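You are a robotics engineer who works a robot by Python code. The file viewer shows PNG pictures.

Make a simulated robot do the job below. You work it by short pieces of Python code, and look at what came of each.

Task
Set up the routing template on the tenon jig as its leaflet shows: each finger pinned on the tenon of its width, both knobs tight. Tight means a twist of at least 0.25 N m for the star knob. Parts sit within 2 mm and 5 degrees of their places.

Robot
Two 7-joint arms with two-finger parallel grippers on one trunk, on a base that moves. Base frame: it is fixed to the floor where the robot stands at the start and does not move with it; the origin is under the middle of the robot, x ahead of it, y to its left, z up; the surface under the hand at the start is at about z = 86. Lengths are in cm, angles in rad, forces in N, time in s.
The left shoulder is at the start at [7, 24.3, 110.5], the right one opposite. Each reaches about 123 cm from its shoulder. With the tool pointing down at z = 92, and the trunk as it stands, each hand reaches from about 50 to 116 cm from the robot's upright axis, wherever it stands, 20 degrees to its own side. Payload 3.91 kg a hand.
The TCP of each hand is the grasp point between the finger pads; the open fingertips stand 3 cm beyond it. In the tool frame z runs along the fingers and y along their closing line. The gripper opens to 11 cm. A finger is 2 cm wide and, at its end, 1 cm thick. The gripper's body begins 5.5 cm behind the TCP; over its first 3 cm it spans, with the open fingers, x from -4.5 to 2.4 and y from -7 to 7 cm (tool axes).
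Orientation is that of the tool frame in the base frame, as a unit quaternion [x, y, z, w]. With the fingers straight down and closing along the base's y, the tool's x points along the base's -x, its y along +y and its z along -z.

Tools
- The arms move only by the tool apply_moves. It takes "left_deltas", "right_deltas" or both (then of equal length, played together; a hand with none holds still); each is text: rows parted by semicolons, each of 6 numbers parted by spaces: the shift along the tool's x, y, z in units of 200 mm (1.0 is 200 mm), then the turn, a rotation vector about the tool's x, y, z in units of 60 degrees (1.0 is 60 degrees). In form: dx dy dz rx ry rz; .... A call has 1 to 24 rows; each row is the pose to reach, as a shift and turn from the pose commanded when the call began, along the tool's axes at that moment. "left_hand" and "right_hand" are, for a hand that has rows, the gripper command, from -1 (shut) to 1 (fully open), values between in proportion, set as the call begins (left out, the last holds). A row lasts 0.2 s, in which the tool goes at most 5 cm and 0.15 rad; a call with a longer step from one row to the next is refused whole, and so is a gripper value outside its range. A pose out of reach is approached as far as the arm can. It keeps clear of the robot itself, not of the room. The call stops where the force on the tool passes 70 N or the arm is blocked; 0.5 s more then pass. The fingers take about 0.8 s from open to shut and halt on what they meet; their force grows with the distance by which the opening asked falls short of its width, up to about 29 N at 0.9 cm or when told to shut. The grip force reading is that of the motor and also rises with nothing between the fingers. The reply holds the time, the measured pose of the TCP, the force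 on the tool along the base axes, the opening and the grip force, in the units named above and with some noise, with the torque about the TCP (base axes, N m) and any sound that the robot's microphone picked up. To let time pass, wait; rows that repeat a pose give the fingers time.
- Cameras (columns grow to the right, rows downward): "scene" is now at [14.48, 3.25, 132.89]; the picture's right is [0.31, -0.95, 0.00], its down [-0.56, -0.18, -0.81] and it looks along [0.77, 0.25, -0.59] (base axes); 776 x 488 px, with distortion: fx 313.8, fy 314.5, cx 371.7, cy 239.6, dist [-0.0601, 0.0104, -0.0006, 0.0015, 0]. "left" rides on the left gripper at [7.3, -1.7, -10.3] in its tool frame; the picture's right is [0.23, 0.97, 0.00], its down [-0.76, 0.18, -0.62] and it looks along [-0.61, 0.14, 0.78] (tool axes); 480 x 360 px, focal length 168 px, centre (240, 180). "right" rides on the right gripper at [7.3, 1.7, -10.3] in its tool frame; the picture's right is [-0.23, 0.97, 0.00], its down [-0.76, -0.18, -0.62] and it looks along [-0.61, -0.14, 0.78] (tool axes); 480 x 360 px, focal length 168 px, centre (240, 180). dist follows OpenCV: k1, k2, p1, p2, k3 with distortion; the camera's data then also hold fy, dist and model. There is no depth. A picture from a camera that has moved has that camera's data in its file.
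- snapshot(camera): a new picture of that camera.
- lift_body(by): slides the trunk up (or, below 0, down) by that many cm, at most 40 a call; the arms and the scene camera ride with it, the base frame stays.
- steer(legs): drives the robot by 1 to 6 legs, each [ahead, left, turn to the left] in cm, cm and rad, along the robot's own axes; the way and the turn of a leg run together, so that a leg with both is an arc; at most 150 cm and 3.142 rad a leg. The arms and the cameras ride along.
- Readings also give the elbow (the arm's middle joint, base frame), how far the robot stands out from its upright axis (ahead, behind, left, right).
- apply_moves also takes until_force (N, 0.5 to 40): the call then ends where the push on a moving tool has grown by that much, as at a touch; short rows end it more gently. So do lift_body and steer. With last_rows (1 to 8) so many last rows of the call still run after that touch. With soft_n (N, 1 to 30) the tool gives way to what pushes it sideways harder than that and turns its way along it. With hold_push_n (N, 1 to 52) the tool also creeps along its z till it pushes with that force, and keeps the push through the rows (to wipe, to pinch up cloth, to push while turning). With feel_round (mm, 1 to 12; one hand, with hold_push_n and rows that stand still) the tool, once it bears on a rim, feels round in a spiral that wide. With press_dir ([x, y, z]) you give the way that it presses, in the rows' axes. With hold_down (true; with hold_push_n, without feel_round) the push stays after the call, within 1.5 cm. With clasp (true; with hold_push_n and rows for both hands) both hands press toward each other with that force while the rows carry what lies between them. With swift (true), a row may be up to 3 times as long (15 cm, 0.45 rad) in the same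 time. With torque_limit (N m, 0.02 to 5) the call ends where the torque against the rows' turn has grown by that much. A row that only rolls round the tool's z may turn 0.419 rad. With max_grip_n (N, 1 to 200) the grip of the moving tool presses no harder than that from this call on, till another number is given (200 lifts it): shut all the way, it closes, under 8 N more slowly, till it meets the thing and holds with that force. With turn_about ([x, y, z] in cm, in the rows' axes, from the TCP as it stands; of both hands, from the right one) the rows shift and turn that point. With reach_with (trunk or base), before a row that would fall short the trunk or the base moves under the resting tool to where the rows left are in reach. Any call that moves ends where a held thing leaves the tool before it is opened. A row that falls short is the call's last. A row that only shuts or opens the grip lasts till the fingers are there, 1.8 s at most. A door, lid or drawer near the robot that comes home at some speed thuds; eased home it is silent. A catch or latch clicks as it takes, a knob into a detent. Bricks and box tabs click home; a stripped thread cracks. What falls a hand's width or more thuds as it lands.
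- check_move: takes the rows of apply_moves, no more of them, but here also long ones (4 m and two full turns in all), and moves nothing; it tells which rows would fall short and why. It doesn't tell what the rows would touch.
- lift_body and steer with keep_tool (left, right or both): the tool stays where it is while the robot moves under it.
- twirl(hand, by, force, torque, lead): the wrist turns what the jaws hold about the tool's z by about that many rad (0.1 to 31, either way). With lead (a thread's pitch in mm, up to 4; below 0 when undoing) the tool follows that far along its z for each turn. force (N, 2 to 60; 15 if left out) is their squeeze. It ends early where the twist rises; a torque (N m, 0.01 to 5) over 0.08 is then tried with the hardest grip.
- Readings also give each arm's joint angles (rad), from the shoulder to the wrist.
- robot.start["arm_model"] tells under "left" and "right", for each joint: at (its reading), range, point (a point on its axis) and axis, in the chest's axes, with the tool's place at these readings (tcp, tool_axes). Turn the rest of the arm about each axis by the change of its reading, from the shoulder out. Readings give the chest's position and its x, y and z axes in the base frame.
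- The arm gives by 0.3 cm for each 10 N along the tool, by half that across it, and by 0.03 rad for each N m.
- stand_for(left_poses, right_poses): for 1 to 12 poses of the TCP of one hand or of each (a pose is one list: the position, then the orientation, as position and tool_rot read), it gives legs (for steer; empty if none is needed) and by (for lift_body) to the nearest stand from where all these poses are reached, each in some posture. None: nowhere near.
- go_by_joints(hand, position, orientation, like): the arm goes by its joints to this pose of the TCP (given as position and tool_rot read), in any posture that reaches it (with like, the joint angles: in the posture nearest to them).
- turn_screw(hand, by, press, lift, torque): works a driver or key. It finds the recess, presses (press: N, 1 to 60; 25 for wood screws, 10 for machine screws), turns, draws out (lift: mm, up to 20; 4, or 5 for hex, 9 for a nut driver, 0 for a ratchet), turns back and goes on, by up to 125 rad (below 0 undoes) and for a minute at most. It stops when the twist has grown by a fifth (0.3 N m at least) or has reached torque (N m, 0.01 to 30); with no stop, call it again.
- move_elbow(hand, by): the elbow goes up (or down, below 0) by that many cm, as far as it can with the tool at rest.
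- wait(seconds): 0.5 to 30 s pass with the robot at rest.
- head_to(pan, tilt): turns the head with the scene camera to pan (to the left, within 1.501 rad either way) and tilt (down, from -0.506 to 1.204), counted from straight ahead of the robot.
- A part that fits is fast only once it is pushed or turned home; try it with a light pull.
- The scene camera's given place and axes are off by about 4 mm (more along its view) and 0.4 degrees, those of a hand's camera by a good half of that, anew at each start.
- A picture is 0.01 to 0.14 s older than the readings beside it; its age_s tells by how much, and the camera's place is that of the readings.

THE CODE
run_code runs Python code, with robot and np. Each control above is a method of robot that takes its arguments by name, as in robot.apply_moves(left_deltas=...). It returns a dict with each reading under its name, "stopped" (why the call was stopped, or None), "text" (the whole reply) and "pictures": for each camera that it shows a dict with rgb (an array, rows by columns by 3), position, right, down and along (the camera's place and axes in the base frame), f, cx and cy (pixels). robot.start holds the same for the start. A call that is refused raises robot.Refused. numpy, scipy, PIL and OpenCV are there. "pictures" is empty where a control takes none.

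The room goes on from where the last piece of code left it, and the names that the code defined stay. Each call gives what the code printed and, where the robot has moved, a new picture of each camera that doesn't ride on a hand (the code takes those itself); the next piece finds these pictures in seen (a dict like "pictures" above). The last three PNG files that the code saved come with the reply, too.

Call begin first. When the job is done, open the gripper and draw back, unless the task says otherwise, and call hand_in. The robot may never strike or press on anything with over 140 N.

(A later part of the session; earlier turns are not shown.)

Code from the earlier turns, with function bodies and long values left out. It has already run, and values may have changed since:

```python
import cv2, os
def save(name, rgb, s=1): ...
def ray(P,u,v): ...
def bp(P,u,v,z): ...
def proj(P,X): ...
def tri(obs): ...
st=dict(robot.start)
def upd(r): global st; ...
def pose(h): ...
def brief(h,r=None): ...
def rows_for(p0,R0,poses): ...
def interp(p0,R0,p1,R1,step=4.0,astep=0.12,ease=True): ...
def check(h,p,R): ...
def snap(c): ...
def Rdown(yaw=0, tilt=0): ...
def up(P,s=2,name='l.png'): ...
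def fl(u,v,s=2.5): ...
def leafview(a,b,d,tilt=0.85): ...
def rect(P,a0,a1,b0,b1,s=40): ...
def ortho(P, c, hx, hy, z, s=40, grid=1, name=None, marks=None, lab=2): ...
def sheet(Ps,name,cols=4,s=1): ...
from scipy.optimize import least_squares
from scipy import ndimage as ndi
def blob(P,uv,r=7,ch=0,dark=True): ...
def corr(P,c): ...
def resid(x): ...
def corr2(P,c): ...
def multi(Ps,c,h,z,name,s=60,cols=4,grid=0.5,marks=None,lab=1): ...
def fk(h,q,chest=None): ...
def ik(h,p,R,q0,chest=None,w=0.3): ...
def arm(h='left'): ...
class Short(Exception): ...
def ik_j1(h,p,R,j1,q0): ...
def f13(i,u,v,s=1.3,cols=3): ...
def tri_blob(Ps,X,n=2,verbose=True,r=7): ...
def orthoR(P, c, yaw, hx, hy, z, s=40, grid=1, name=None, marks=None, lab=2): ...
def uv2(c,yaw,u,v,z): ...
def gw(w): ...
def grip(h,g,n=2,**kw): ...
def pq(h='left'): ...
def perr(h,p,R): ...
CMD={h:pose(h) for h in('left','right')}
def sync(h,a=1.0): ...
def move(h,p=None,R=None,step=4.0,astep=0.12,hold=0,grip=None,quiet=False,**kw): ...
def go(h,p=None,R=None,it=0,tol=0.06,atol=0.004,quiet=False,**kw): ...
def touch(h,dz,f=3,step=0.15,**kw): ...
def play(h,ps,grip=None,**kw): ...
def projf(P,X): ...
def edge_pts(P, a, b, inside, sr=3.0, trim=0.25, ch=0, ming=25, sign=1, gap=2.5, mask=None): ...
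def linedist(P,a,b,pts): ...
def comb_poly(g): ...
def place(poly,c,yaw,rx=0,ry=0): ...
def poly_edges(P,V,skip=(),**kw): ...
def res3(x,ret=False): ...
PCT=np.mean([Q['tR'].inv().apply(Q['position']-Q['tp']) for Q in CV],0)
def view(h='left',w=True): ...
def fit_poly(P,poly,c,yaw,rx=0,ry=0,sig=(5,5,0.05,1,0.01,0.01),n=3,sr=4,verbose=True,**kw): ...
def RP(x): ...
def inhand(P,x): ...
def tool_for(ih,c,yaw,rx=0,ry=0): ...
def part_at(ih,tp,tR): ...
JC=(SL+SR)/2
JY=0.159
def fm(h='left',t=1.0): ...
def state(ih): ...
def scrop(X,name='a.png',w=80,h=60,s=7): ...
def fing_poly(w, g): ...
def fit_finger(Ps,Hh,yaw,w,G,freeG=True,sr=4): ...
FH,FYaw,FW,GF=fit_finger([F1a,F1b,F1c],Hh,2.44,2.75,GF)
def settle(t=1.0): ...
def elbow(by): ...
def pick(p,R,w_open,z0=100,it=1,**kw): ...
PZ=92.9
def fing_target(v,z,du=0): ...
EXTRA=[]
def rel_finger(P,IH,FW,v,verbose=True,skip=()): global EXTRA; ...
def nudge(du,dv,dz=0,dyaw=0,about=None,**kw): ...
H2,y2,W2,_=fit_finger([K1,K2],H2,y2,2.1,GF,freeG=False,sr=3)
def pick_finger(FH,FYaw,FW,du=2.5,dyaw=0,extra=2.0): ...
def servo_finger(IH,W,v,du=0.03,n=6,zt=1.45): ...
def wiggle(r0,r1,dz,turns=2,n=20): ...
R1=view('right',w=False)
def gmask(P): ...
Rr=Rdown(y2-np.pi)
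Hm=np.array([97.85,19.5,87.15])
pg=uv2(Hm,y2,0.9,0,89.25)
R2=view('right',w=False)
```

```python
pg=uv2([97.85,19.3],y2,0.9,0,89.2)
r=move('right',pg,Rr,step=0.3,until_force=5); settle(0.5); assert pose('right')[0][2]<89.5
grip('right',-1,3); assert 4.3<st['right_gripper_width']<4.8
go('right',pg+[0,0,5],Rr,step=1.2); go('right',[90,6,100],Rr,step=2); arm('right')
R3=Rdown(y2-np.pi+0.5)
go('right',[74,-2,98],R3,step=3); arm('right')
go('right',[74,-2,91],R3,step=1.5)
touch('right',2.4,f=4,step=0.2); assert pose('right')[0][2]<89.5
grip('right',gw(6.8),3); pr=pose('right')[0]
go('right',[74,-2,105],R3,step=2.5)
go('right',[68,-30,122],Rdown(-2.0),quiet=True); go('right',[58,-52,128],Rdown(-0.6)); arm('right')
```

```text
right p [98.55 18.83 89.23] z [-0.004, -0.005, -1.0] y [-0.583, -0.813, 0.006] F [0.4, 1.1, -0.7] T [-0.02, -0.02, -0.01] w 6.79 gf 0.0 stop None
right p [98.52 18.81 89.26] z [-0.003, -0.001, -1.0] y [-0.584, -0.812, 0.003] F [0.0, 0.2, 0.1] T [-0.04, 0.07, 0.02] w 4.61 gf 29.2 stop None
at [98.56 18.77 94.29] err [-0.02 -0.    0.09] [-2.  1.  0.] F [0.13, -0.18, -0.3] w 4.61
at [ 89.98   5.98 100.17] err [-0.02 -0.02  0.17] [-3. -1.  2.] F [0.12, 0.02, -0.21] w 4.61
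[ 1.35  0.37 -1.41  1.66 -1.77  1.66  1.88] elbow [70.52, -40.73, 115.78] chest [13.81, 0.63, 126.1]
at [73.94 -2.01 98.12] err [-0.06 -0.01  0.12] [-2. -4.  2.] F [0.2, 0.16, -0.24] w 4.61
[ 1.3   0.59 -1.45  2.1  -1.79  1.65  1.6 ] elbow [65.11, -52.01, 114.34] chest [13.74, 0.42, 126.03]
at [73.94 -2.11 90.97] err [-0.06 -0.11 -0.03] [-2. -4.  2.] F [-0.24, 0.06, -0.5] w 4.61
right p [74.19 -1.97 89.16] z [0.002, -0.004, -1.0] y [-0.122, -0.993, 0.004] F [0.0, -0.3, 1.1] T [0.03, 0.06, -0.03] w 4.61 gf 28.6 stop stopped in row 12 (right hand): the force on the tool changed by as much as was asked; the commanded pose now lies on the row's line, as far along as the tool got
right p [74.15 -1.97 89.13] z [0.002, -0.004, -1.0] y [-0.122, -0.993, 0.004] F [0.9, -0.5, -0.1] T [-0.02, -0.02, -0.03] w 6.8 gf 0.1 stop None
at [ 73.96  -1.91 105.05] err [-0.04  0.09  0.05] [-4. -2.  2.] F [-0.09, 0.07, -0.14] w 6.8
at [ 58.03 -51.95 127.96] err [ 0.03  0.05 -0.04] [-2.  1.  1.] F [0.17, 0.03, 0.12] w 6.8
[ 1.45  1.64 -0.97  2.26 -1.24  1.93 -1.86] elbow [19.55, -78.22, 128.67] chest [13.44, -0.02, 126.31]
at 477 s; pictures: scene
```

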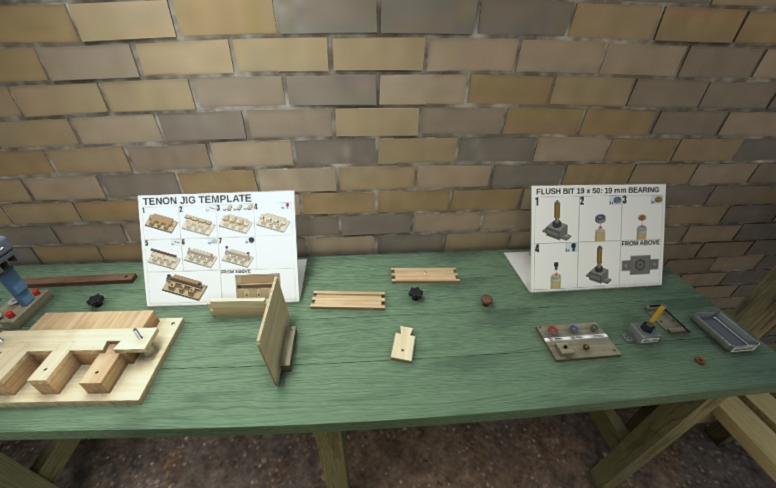

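```python
sync('left',0.6)
yf=y2+0.5; Hf=uv2(pr,yf,-0.9,0,87.15); pg=uv2(Hf,yf,2.0,0,0)
go('left',[66,45,114],Rdown(-0.8),quiet=True); go('left',[75,5,114],Rdown(-2.0),quiet=True); arm()
go('left',[pg[0],pg[1],101],Rdown(yf-np.pi),step=2.5); arm()
IH,P,W2=pick_finger(Hf,yf,2.35,du=2.0,dyaw=-np.pi); arm()
go('left',[75,2,112],CMD['left'][1],step=3,quiet=True)
go('left',[64,45,112],Rdown(-3.05),quiet=True); arm()
r=upd(robot.head_to(pan=0.9,tilt=0.65))
p,R=tool_for(IH,fing_target(-10.38,103),JY); go('left',p,R,step=3); arm()
p,R=tool_for(IH,fing_target(-10.38,PZ+1.8),JY); go('left',p,R,step=1.5,it=1); arm()
P=view(w=False); up(P,2,'a.png'); d,xp=rel_finger(P,IH,W2,-10.38)
```

```text
[ 1.58  0.65 -1.44  2.11  1.65 -1.69 -0.54] elbow [65.55, 53.96, 127.01] chest [13.75, -0.34, 126.0]
at [ 75.4   -2.13 100.87] err [ 0.16 -0.02 -0.13] [ 8. -0.  4.] F [0.0, -0.02, 0.06] w 5.41
[ 1.44  0.52 -1.55  2.04  1.45 -1.58 -1.74] elbow [68.51, 47.86, 120.23] chest [13.88, -0.44, 126.39]
at [75.26 -2.08 93.01] err [0.02 0.03 0.01] [0. 0. 4.] F [0.01, 0.2, -0.06] w 6.68
hole [73.076, -1.835, 87.159] yaw -0.1251 width 4.7 G [2.41 4.57 6.9  1.1  1.61] cost 7.9 119
left p [74.99 -1.97 89.19] z [0.002, 0.004, -1.0] y [-0.128, -0.992, -0.004] F [0.7, 0.2, 0.0] T [-0.06, 0.05, 0.02] w 4.6 gf 28.6 stop None
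fit [72.937, -1.814, 87.04] [-0.1317, 0.0013, -0.0002] n 126 med 0.1
at [75.11 -2.13 93.11] err [ 0.05 -0.05 -0.09] [ 4. -4. -3.] F [-0.14, -0.15, -0.46] w 4.6
fit [72.914, -1.901, 91.253] [-0.131, 0.0083, 0.0007] n 123 med 0.1
in hand [-2.2  -0.07  1.99] [-2.2  -0.08  1.99] [0.0057, 0.0004, -0.0014] 4.6
[ 1.38  0.52 -1.63  2.02  1.35 -1.51 -1.76] elbow [67.89, 47.58, 116.22] chest [13.83, -0.45, 125.88]
[ 1.5   1.53 -1.38  2.32  1.65 -1.66 -2.26] elbow [25.78, 77.84, 126.49] chest [13.56, 0.0, 126.32]
at [ 59.02  60.72 104.76] err [ 0.12 -0.03 -0.24] [1. 1. 2.] F [0.06, 0.19, -0.28] w 4.6
[ 1.42  1.8  -1.49  2.21  1.56 -1.49 -2.56] elbow [11.78, 77.43, 127.83] chest [13.33, -0.01, 126.0]
at [58.99 60.73 96.62] err [ 0.09 -0.02 -0.08] [1. 1. 2.] F [-0.21, 0.11, -0.25] w 4.6
[ 1.33  1.78 -1.58  2.2   1.46 -1.34 -2.54] elbow [13.1, 77.96, 127.87] chest [13.34, -0.06, 125.64]
fit [62.624, 71.947, 92.912] [0.1561, -0.0001, 0.0] n 234 med 0.2
rel u,v,z [0.037, -0.17, 1.694] yaw,rx,ry [0.0007, 0.0018, 0.0009] v at tongue -0.166
at 518 s; pictures: scene, c.png, a.png
```

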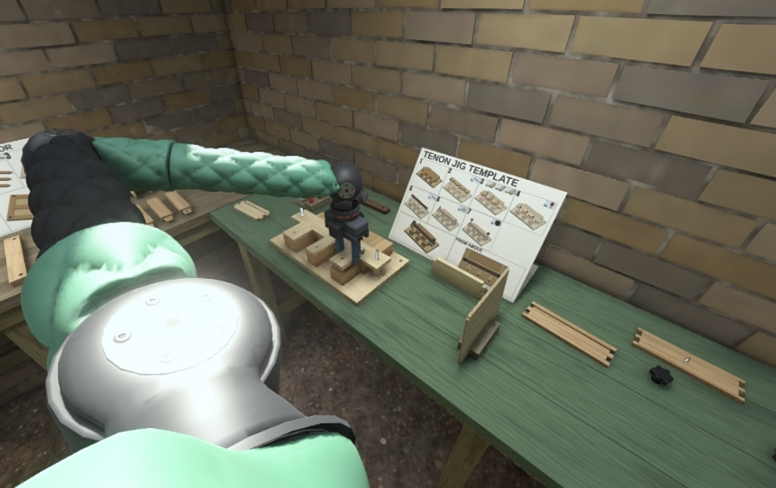

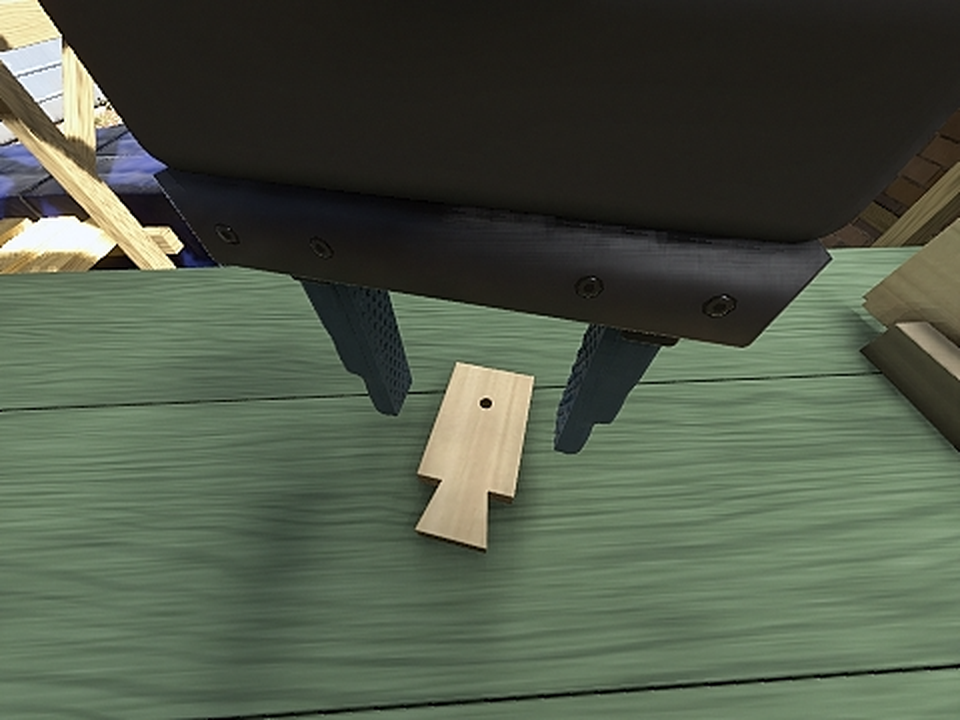

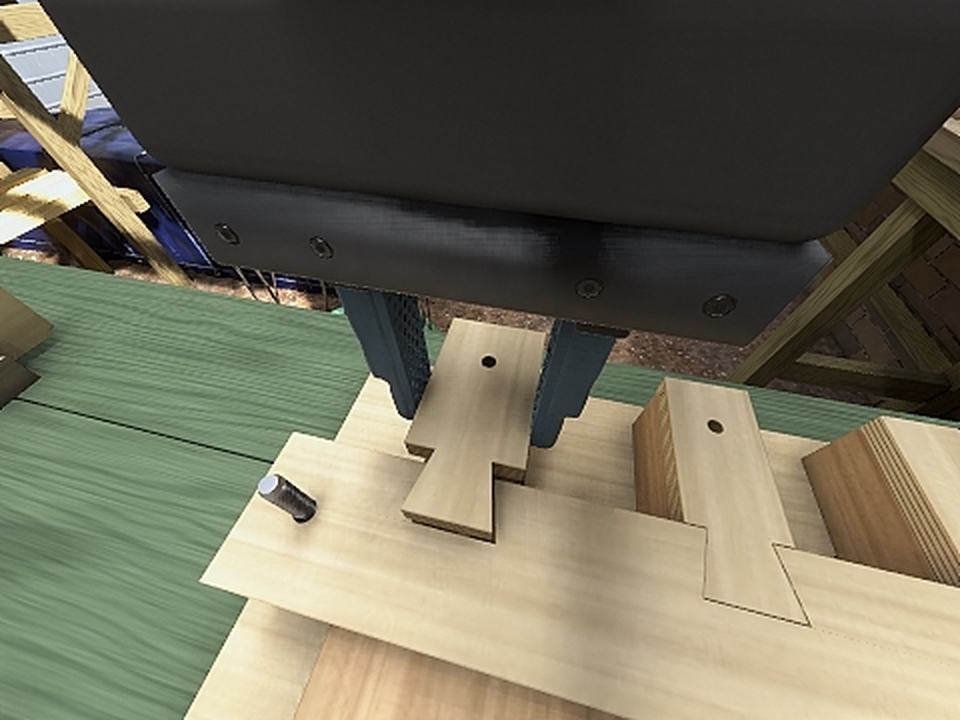

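```python
ok=servo_finger(IH,W2,-10.36,du=-0.02,zt=1.38)
if ok:
    r=touch('left',1.9,f=3.5,step=0.08); P=view(); d,xp=rel_finger(P,IH,W2,-10.38); print(fm())
    if d[2]>1.0:
        wiggle(0.04,0.12,0.12); P=view(); d,xp=rel_finger(P,IH,W2,-10.38)
    save('a.png',np.ascontiguousarray(P['rgb'][::-1,::-1][130:310,110:360]),5)
```

```text
rel [0.055, -0.189, 1.693, 0.001, 0.002, 0.001] -0.186
rel [0.022, -0.026, 1.446, 0.001, 0.002, -0.0] -0.022
left p [58.97 60.85 96.14] z [0.002, -0.002, -1.0] y [0.163, -0.987, 0.002] F [0.9, 0.1, 2.0] T [0.02, -0.03, 0.0] w 4.6 gf 29.2 stop stopped in row 7 (left hand): the force on the tool changed by as much as was asked; the commanded pose now lies on the row's line, as far along as the tool got
fit [62.483, 71.899, 92.903] [0.1593, 0.0008, 0.0005] n 238 med 0.1
rel u,v,z [0.049, 0.062, 1.191] yaw,rx,ry [-0.0009, 0.0034, 0.001] v at tongue 0.057
(array([ 0.26, -0.15,  1.22]), array([ 0.  , -0.06, -0.02]))
None (array([-0.68,  0.18, -0.23]), array([0.01, 0.01, 0.02]))
fit [62.538, 71.963, 92.968] [0.1595, 0.0011, 0.0004] n 231 med 0.1
rel u,v,z [0.023, 0.022, 1.068] yaw,rx,ry [-0.0007, 0.0029, 0.0022] v at tongue 0.018
at 530 s; pictures: scene, a.png
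```

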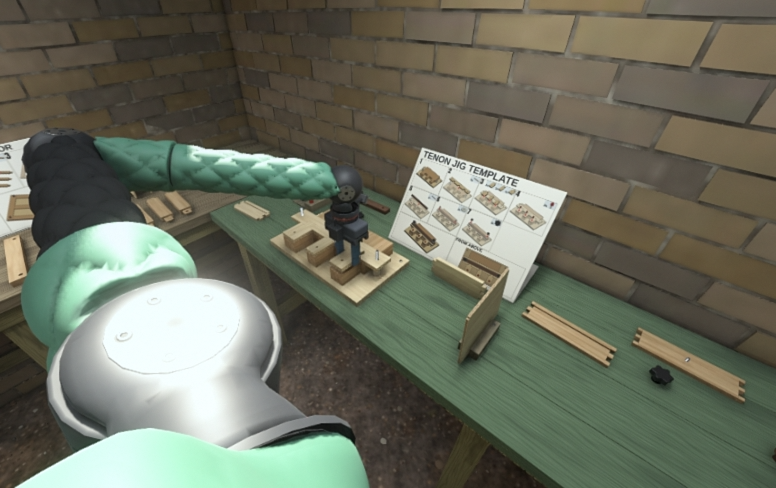

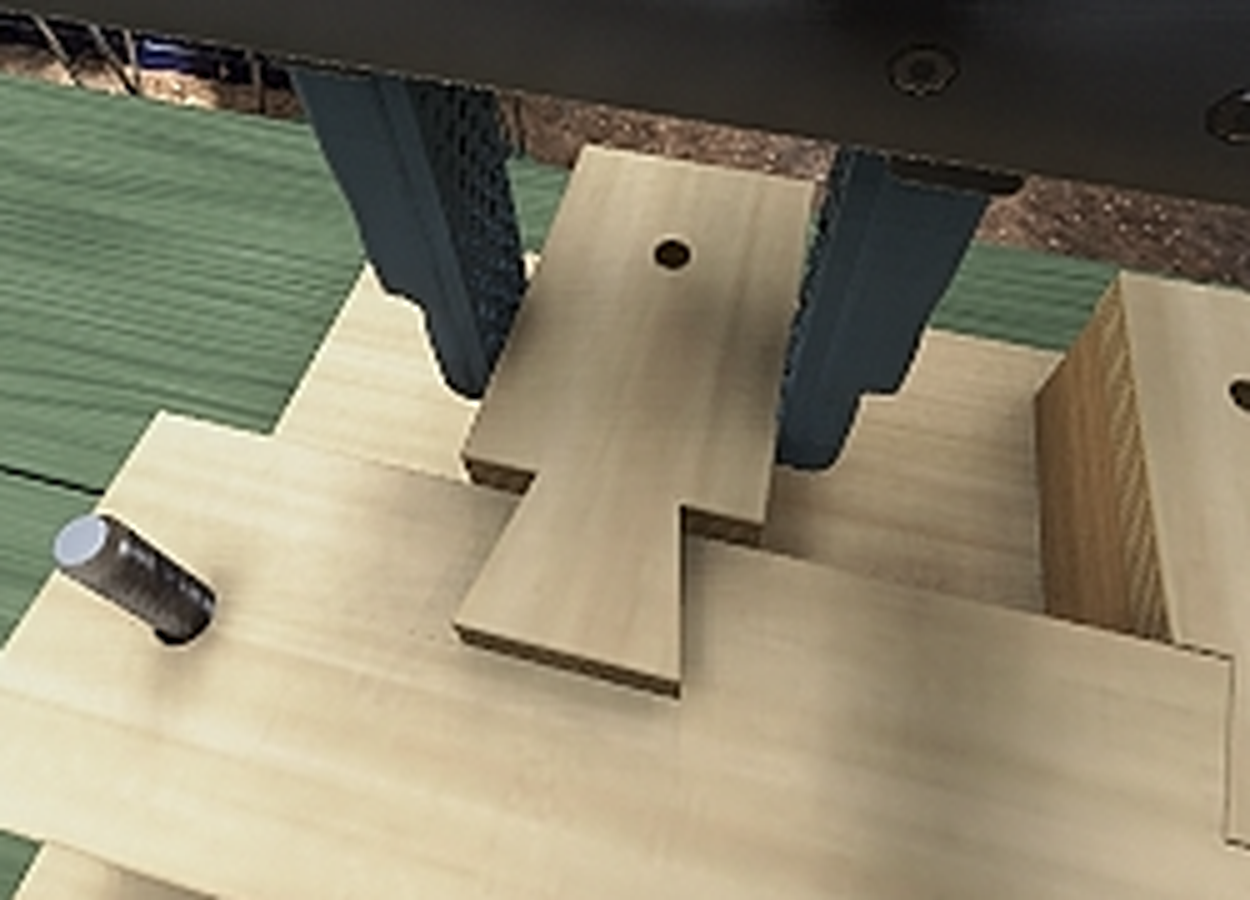

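```python
r=touch('left',1.5,f=4,step=0.08); P=view(); d,xp=rel_finger(P,IH,W2,-10.38); print(fm())
save('a.png',np.ascontiguousarray(P['rgb'][::-1,::-1][130:310,110:360]),5)
```

```text
left p [58.84 60.91 95.04] z [-0.002, -0.002, -1.0] y [0.159, -0.987, 0.002] F [-0.8, 1.0, 1.2] T [0.05, 0.09, -0.05] w 4.6 gf 29.6 stop stopped in row 16 (left hand): the force on the tool changed by as much as was asked; the commanded pose now lies on the row's line, as far along as the tool got
fit [62.44, 71.855, 93.011] [0.1571, 0.0002, 0.0002] n 237 med 0.19
rel u,v,z [0.029, -0.024, -0.031] yaw,rx,ry [-0.0014, -0.0033, 0.0025] v at tongue -0.032
(array([-3.29, -0.34, -1.08]), array([ 0.  ,  0.13, -0.03]))
at 536 s; pictures: scene, a.png
```

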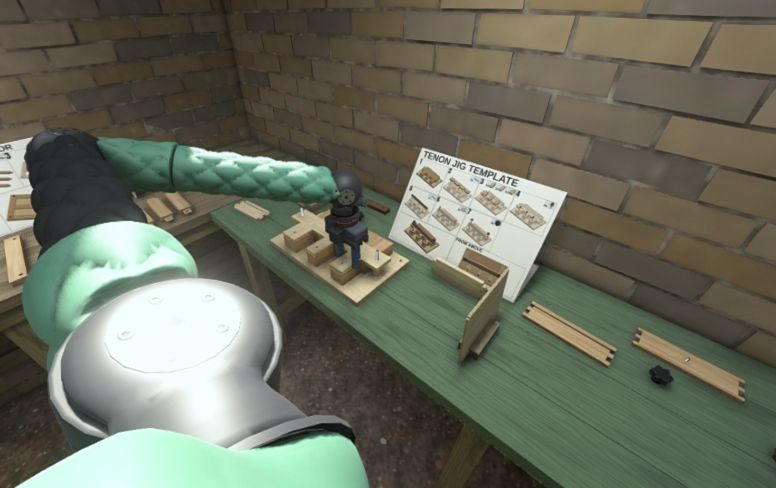

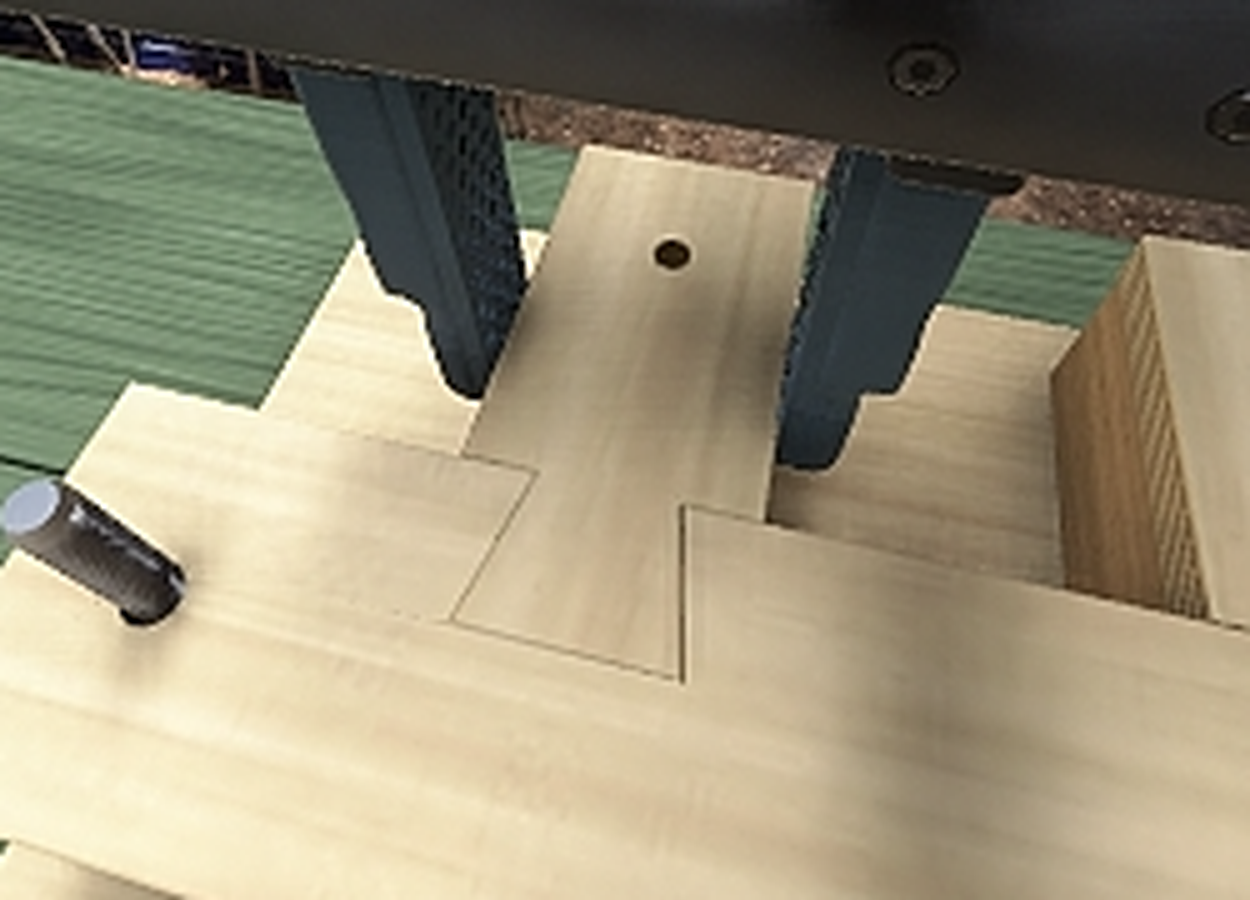

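```python
nudge(-0.1,0,0); 
grip('left',gw(6.3),3)
p,R=CMD['left']; go('left',p+[0,0,8],R,step=1.5,quiet=True)
go('left',[58,62,103],Rdown(-1.4),quiet=True,grip=1); 
HV=[]
for v in (-10.38,0,10.38):
    R=Rdown(JY,0.22); c=uv2(JC,JY,-7.5,v,107.5); p=c-R.apply(PCT)
    go('left',p+[0,0,2],R,quiet=True); go('left',p,R); HV.append(view(w=False))
ims=[np.array(orthoR(P,uv2(JC,JY,-7.5,v,0),JY,1.0,1.0,92.9,200,grid=0.5,lab=0.5)) for P,v in zip(HV[::-1],(10.38,0,-10.38))]
save('a.png',np.hstack(ims)); up(HV[1],2.5,'b.png')
```

```text
at [58.79 60.92 94.94] err [ 0.05  0.05 -0.1 ] [-1. -2. -2.] F [0.53, -0.06, 0.96] w 4.6
left p [58.75 60.93 94.9 ] z [0.004, -0.006, -1.0] y [0.159, -0.987, 0.006] F [0.3, -0.9, 0.0] T [-0.03, 0.03, 0.07] w 6.27 gf 0.1 stop None
at [65.64 63.64 98.97] err [ 0.   -0.01 -0.16] [-4.  5. -2.] F [-0.35, -0.11, 0.15] w 11.0
at [64.14 73.81 98.81] err [ 0.15 -0.09 -0.32] [ 1. -1. -4.] F [-0.26, 0.32, 0.04] w 11.0
at [62.4  84.1  99.09] err [ 0.05 -0.05 -0.04] [ 1. -1. -4.] F [0.19, -0.02, 0.05] w 11.0
at 559 s; pictures: scene, a.png, b.png
```

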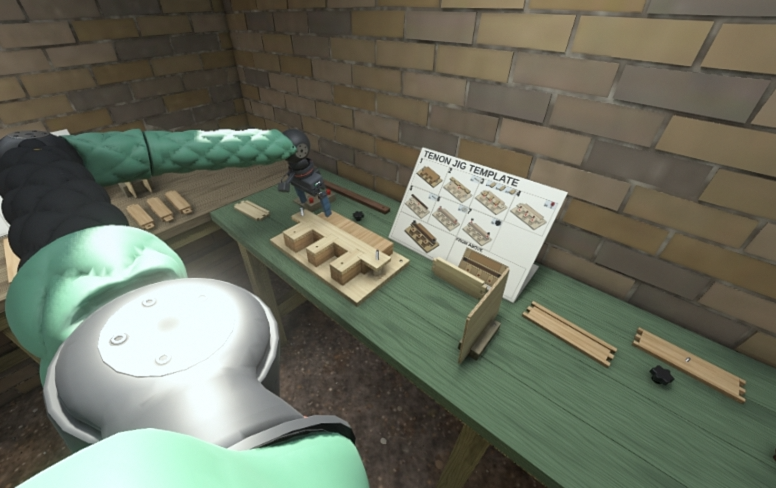

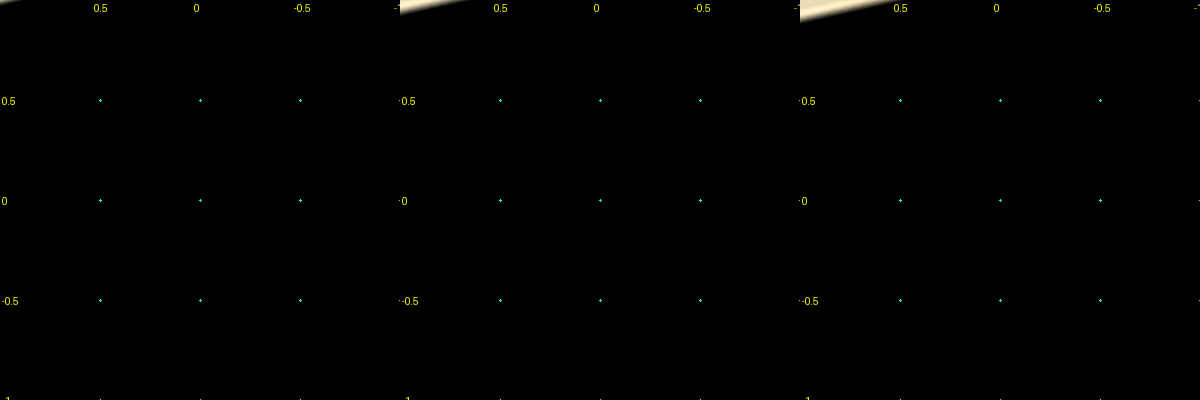

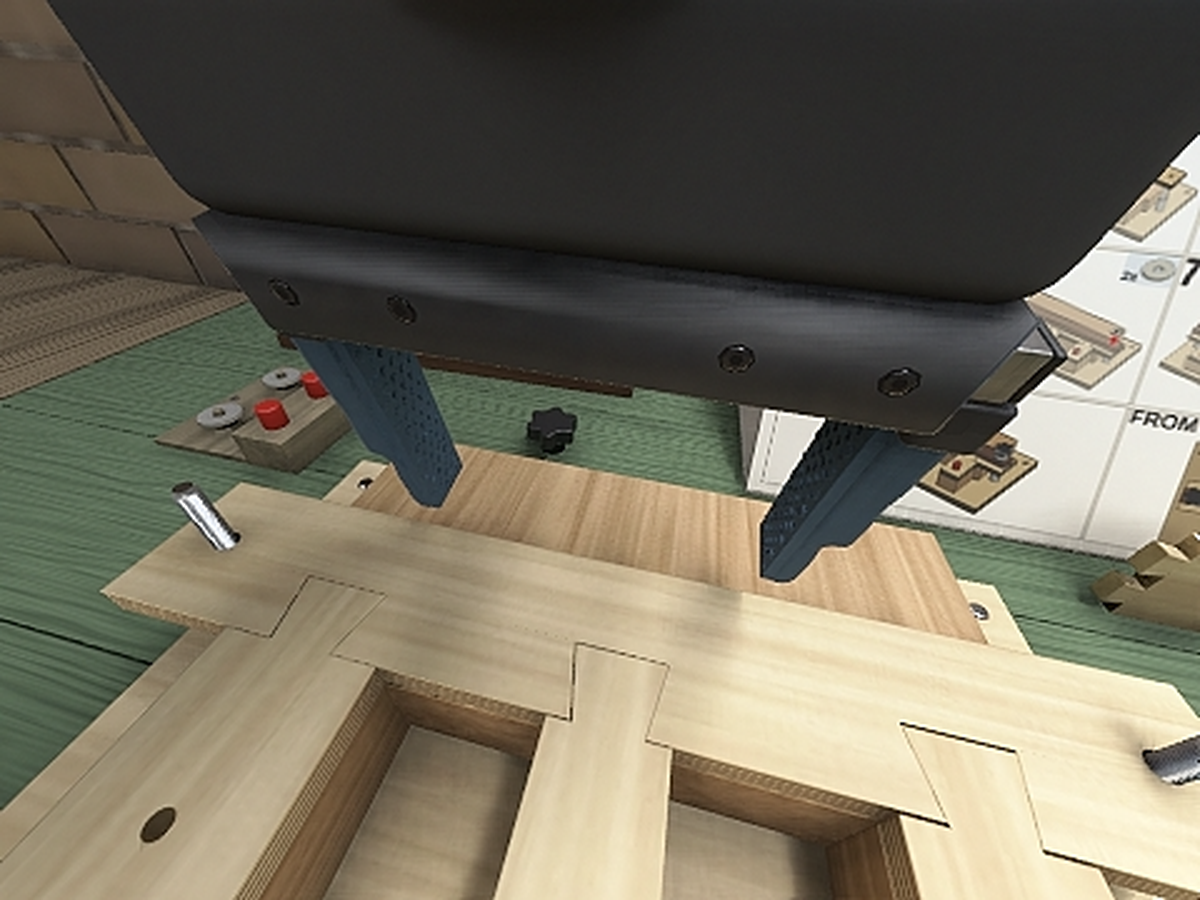

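```python
p,R=CMD['left']; go('left',p+[0,0,5],R,quiet=True)
HV=[]
for v in (10.38,0,-10.38):
    R=Rdown(JY,-0.1); c=uv2(JC,JY,-7.5,v,112.5); p=c-R.apply(PCT)
    go('left',p,R); HV.append(view(w=False))
ims=[np.array(orthoR(P,uv2(JC,JY,-7.5,v,0),JY,1.0,1.0,92.9,200,grid=0.5,lab=0.5)) for P,v in zip(HV,(10.38,0,-10.38))]
save('a.png',np.hstack(ims))
go('left',[68,98,104],Rdown(JY)); arm()
PV=[]
for p,y,t in (([73,105,99],JY,0),([72,104,98],JY+1.2,0),([69,108,97],JY-1.2,0.0),([64,106,96],JY,0.5)):
    go('left',[p[0],p[1],101],Rdown(y,t),quiet=True); go('left',p,Rdown(y,t)); PV.append(view(w=False))
sheet(PV,'b.png',2,2)
```

```text
at [ 59.39  83.66 101.41] err [ 0.11  0.   -0.21] [-4. -6. -4.] F [0.28, 0.13, -0.06] w 11.0
at [ 61.06  73.49 101.46] err [ 0.14  0.08 -0.16] [-4. -2. -4.] F [-0.11, -0.06, 0.25] w 11.0
at [ 62.83  63.14 101.46] err [ 0.26 -0.02 -0.16] [-2. -2. -5.] F [-0.14, -0.24, -0.09] w 11.0
at [ 68.18  98.03 103.87] err [ 0.18  0.03 -0.13] [-2. -2. -3.] F [0.05, -0.04, -0.07] w 11.0
[ 1.3   1.61 -1.36  1.28  1.6  -1.52 -0.17] elbow [21.56, 78.37, 125.85] chest [13.53, 0.12, 125.19]
at [ 73.05 105.07  98.75] err [ 0.05  0.07 -0.25] [-2. -2. -5.] F [-0.06, 0.04, -0.25] w 11.0
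at [ 72.05 103.98  97.87] err [ 0.05 -0.02 -0.13] [ 3. -0. -4.] F [0.11, 0.4, -0.09] w 11.0
at [ 69.24 108.11  96.94] err [ 0.24  0.11 -0.06] [-4.  0.  1.] F [0.05, -0.05, 0.0] w 11.0
at [ 64.22 106.13  95.77] err [ 0.22  0.13 -0.23] [-3.  1. -3.] F [0.22, 0.28, 0.04] w 11.0
at 593 s; pictures: scene, a.png, b.png
```

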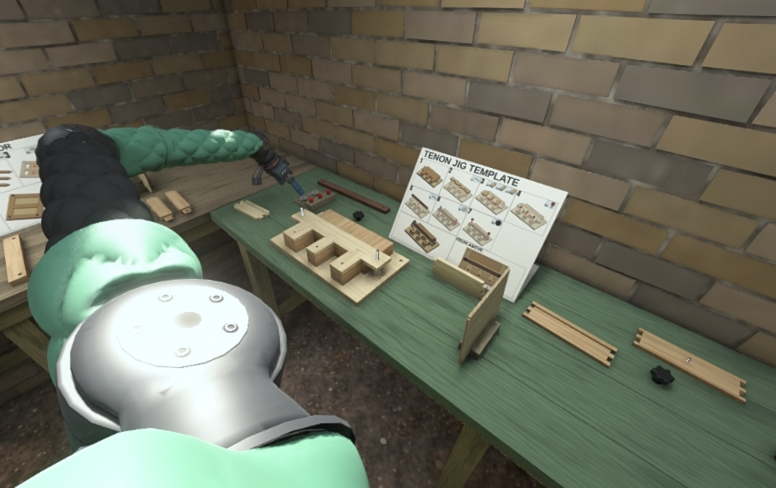

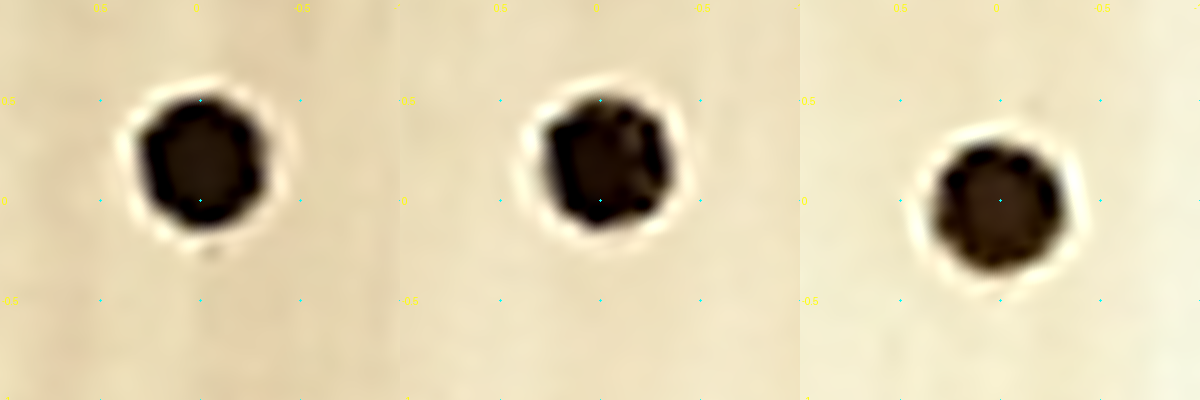

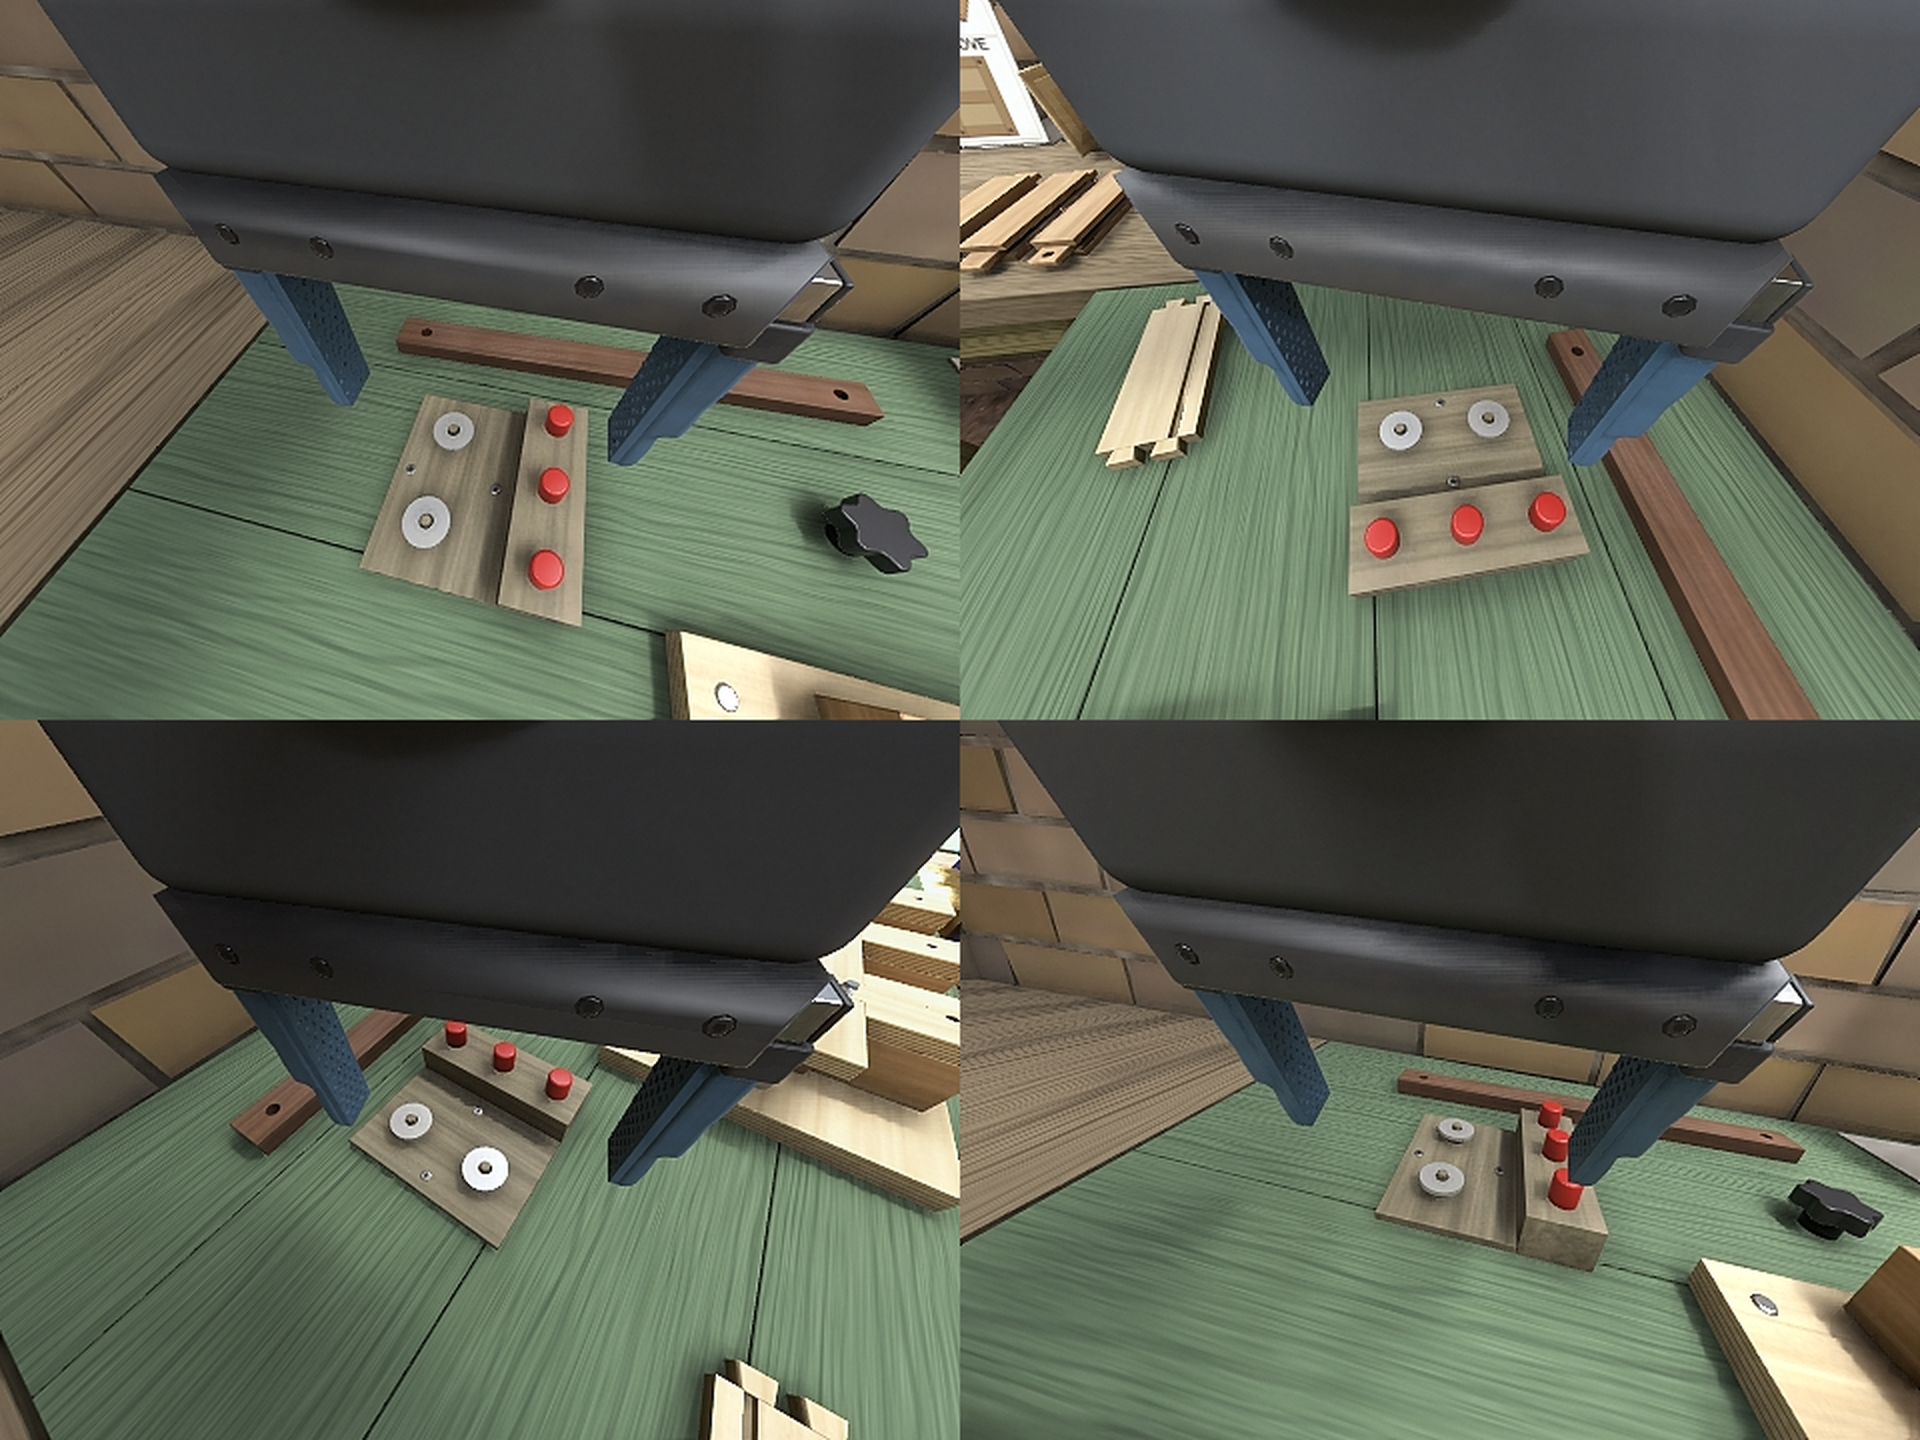

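```python
def f2(i,u,v): return f13(i,u,v,2,2)
def T(*l):
    X,e=tri([(PV[i],*f2(i,u,v)) for i,u,v in l]); print(X,np.abs(e).max()); return X
print('pins'); 
PIN=[T((0,547,570),(1,1380,537),(2,560,1078),(3,1566,1180)),T((0,555,483),(1,1468,522),(2,505,1050),(3,1556,1135)),T((0,560,416),(1,1549,509),(2,455,1026),(3,1551,1107))]
print('block top'); T((0,581,626),(1,1349,596),(3,1608,1234)); T((0,499,607),(1,1350,508),(3,1524,1220)); T((0,588,408),(1,1589,552))
print('base'); T((0,361,567),(1,1358,403),(2,497,1247),(3,1378,1216))
print('peg tops'); PEG=[T((0,426,520),(1,1400,429),(2,485,1167),(3,1442,1173)),T((0,454,429),(1,1488,418),(2,411,1119),(3,1457,1126))]
print('bar holes'); BA=T((0,427,331),(1,1577,351),(2,273,1109)); BB=T((0,841,394),(3,1767,1136))
multi(PV,PIN[1],6.5,PIN[1][2],'a.png',s=55,cols=2,grid=1)
```

```text
pins
[69.53 99.94 90.23] 1.0
[ 73.66 100.63  90.38] 1.1
[ 77.79 101.28  90.34] 0.9
block top
[68.14 97.68 88.8 ] 0.6
[ 67.4  101.58  88.57] 1.1
[79.75 99.63 89.14] 0.3
base
[ 66.27 109.34  86.52] 1.7
peg tops
[ 69.67 106.79  87.86] 0.4
[ 75.54 107.7   87.81] 0.4
bar holes
[ 82.9  113.63  87.95] 0.3
[89.28 81.92 87.52] 0.8
at 593 s; pictures: a.png
```

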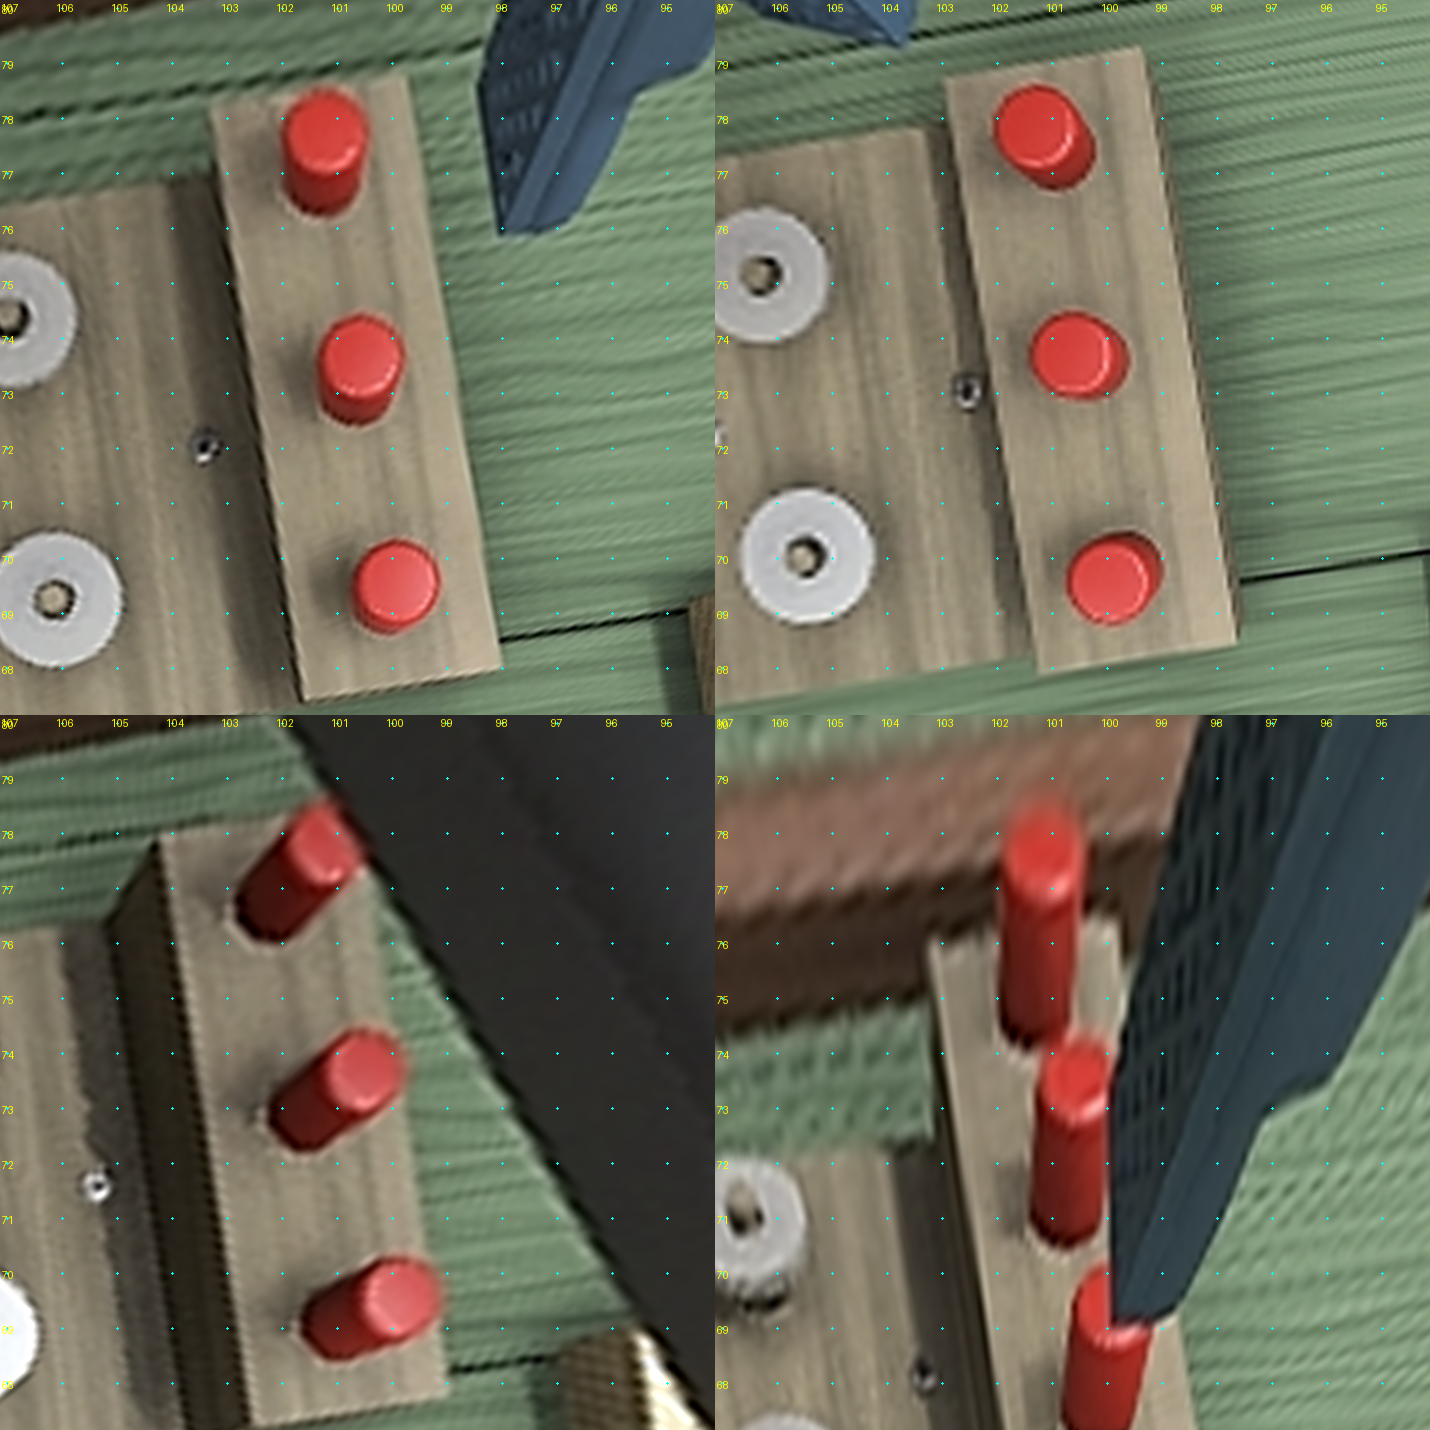

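```python
def circ(c,r,n=24):
    a=np.arange(n)/n*2*np.pi; return np.c_[c[0]+r*np.cos(a),c[1]+r*np.sin(a),np.full(n,c[2])]
def overlay(P,curves,c,half=35,s=12,name=None):
    u,v=np.round(proj(P,c)[0]).astype(int); img=np.pad(P['rgb'],((200,200),(200,200),(0,0)))
    t=cv2.resize(img[v-half+200:v+half+201,u-half+200:u+half+201],None,fx=s,fy=s,interpolation=cv2.INTER_CUBIC)
    for C in curves:
        U=(proj(P,C)-[u-half,v-half]+.5)*s-.5
        for a in U: cv2.circle(t,(int(round(a[0])),int(round(a[1]))),1,(0,255,255),-1)
    t=np.ascontiguousarray(t[::-1,::-1])
    if name: save(name,t)
    return t
def redness(P):
    r=P['rgb'].astype(float); return (r[...,0]-np.maximum(r[...,1],r[...,2]))/(r[...,0]+15)
def fit_head(P,c,h=1.6,r=0.75):
    # fit silhouette of an upright red cylinder with top centre c (z fixed)
    g=redness(P); u,v=np.round(proj(P,c-[0,0,h/2])[0]).astype(int); n=28
    m=g[v-n:v+n+1,u-n:u+n+1]; M=cv2.resize(m,None,fx=4,fy=4,interpolation=cv2.INTER_LINEAR)>0.42
    lb,k=ndi.label(M); cs=ndi.center_of_mass(M,lb,range(1,k+1)); ar=ndi.sum(M,lb,range(1,k+1))
    j=np.argmin([np.hypot(a[0]-4*n,a[1]-4*n)+(1e3 if s_<800 else 0) for a,s_ in zip(cs,ar)])
    pts=np.argwhere(lb==j+1)[:,::-1]; pts=(pts+.5)/4-.5+[u-n,v-n]
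    ang=np.arange(24)/24*2*np.pi; D=np.c_[np.cos(ang),np.sin(ang)]; sup=(pts@D.T).max(0)
    def f(x):
        C=np.vstack([circ([x[0],x[1],c[2]-0.05],x[2],48),circ([x[0],x[1],c[2]-h],x[2],48)])
        return (proj(P,C)@D.T).max(0)-sup
    s=least_squares(f,[c[0],c[1],r],loss='soft_l1',f_scale=0.5,diff_step=1e-5)
    print('head',s.x.round(3).tolist(),'rms',np.std(s.fun).round(2)); return np.r_[s.x[:2],c[2]]
def pick_pin(c):
    Rg=Rdown(JY)
    go('left',[c[0],c[1],100],Rg,grip=gw(3.6),quiet=True)
    go('left',[c[0],c[1],94.3],Rg,step=1.5,it=1); P=view(w=False)
    c2=fit_head(P,c); overlay(P,[circ(c2,.75),circ(c2-[0,0,1.6],.75)],c2,name='c.png')
    assert np.linalg.norm(c2-c)<0.4
    d=c2-P['tp']; p=CMD['left'][0]+[d[0],d[1],0]+uv2([0,0],JY,0,0.07,0); p[2]=92.0
    r=move('left',p,Rg,step=0.3,until_force=5,quiet=True); settle(0.5); assert pose('left')[0][2]<92.3
    grip('left',-1,3); print(fm()); assert 1.1<st['left_gripper_width']<1.6
    r=move('left',p+[0,0,3.6],Rg,step=0.3,until_force=12); assert not r['stopped']
    return view()
go('left',[66,104,101],Rdown(JY),quiet=True)
PIN=[np.array([69.55,99.93,90.35]),np.array([73.66,100.6,90.35]),np.array([77.8,101.27,90.35])]
P=pick_pin(PIN[0])
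def TP(P,*x): return P['tp']+P['tR'].apply(x)
def tcirc(P,x,y,z,r): return P['tp']+P['tR'].apply(circ([x,y,z],r))
overlay(P,[tcirc(P,0,-0.07,1.62,.75),tcirc(P,0,-.07,3.22,.75),tcirc(P,0,-.07,5.3,.3)],TP(P,0,0,3.5),name='a.png')
```

```text
at [69.67 99.79 94.16] err [ 0.12 -0.14 -0.14] [-0.  2.  1.] F [-0.13, 0.0, -0.02] w 3.59
head [69.544, 99.899, 0.75] rms 0.14
left p [ 69.57 100.09  91.88] z [-0.004, -0.002, -1.0] y [-0.159, 0.987, -0.002] F [-0.3, -0.3, 0.2] T [-0.01, -0.02, -0.01] w 1.44 gf 29.0 stop None
(array([ 0.  , -0.59,  0.1 ]), array([-0.01,  0.01, -0.03]))
left p [ 69.5  100.01  95.56] z [-0.004, -0.0, -1.0] y [-0.159, 0.987, 0.0] F [0.6, 0.3, -0.7] T [-0.01, 0.02, 0.01] w 1.44 gf 29.3 stop None
at 610 s; pictures: scene, c.png, a.png
```

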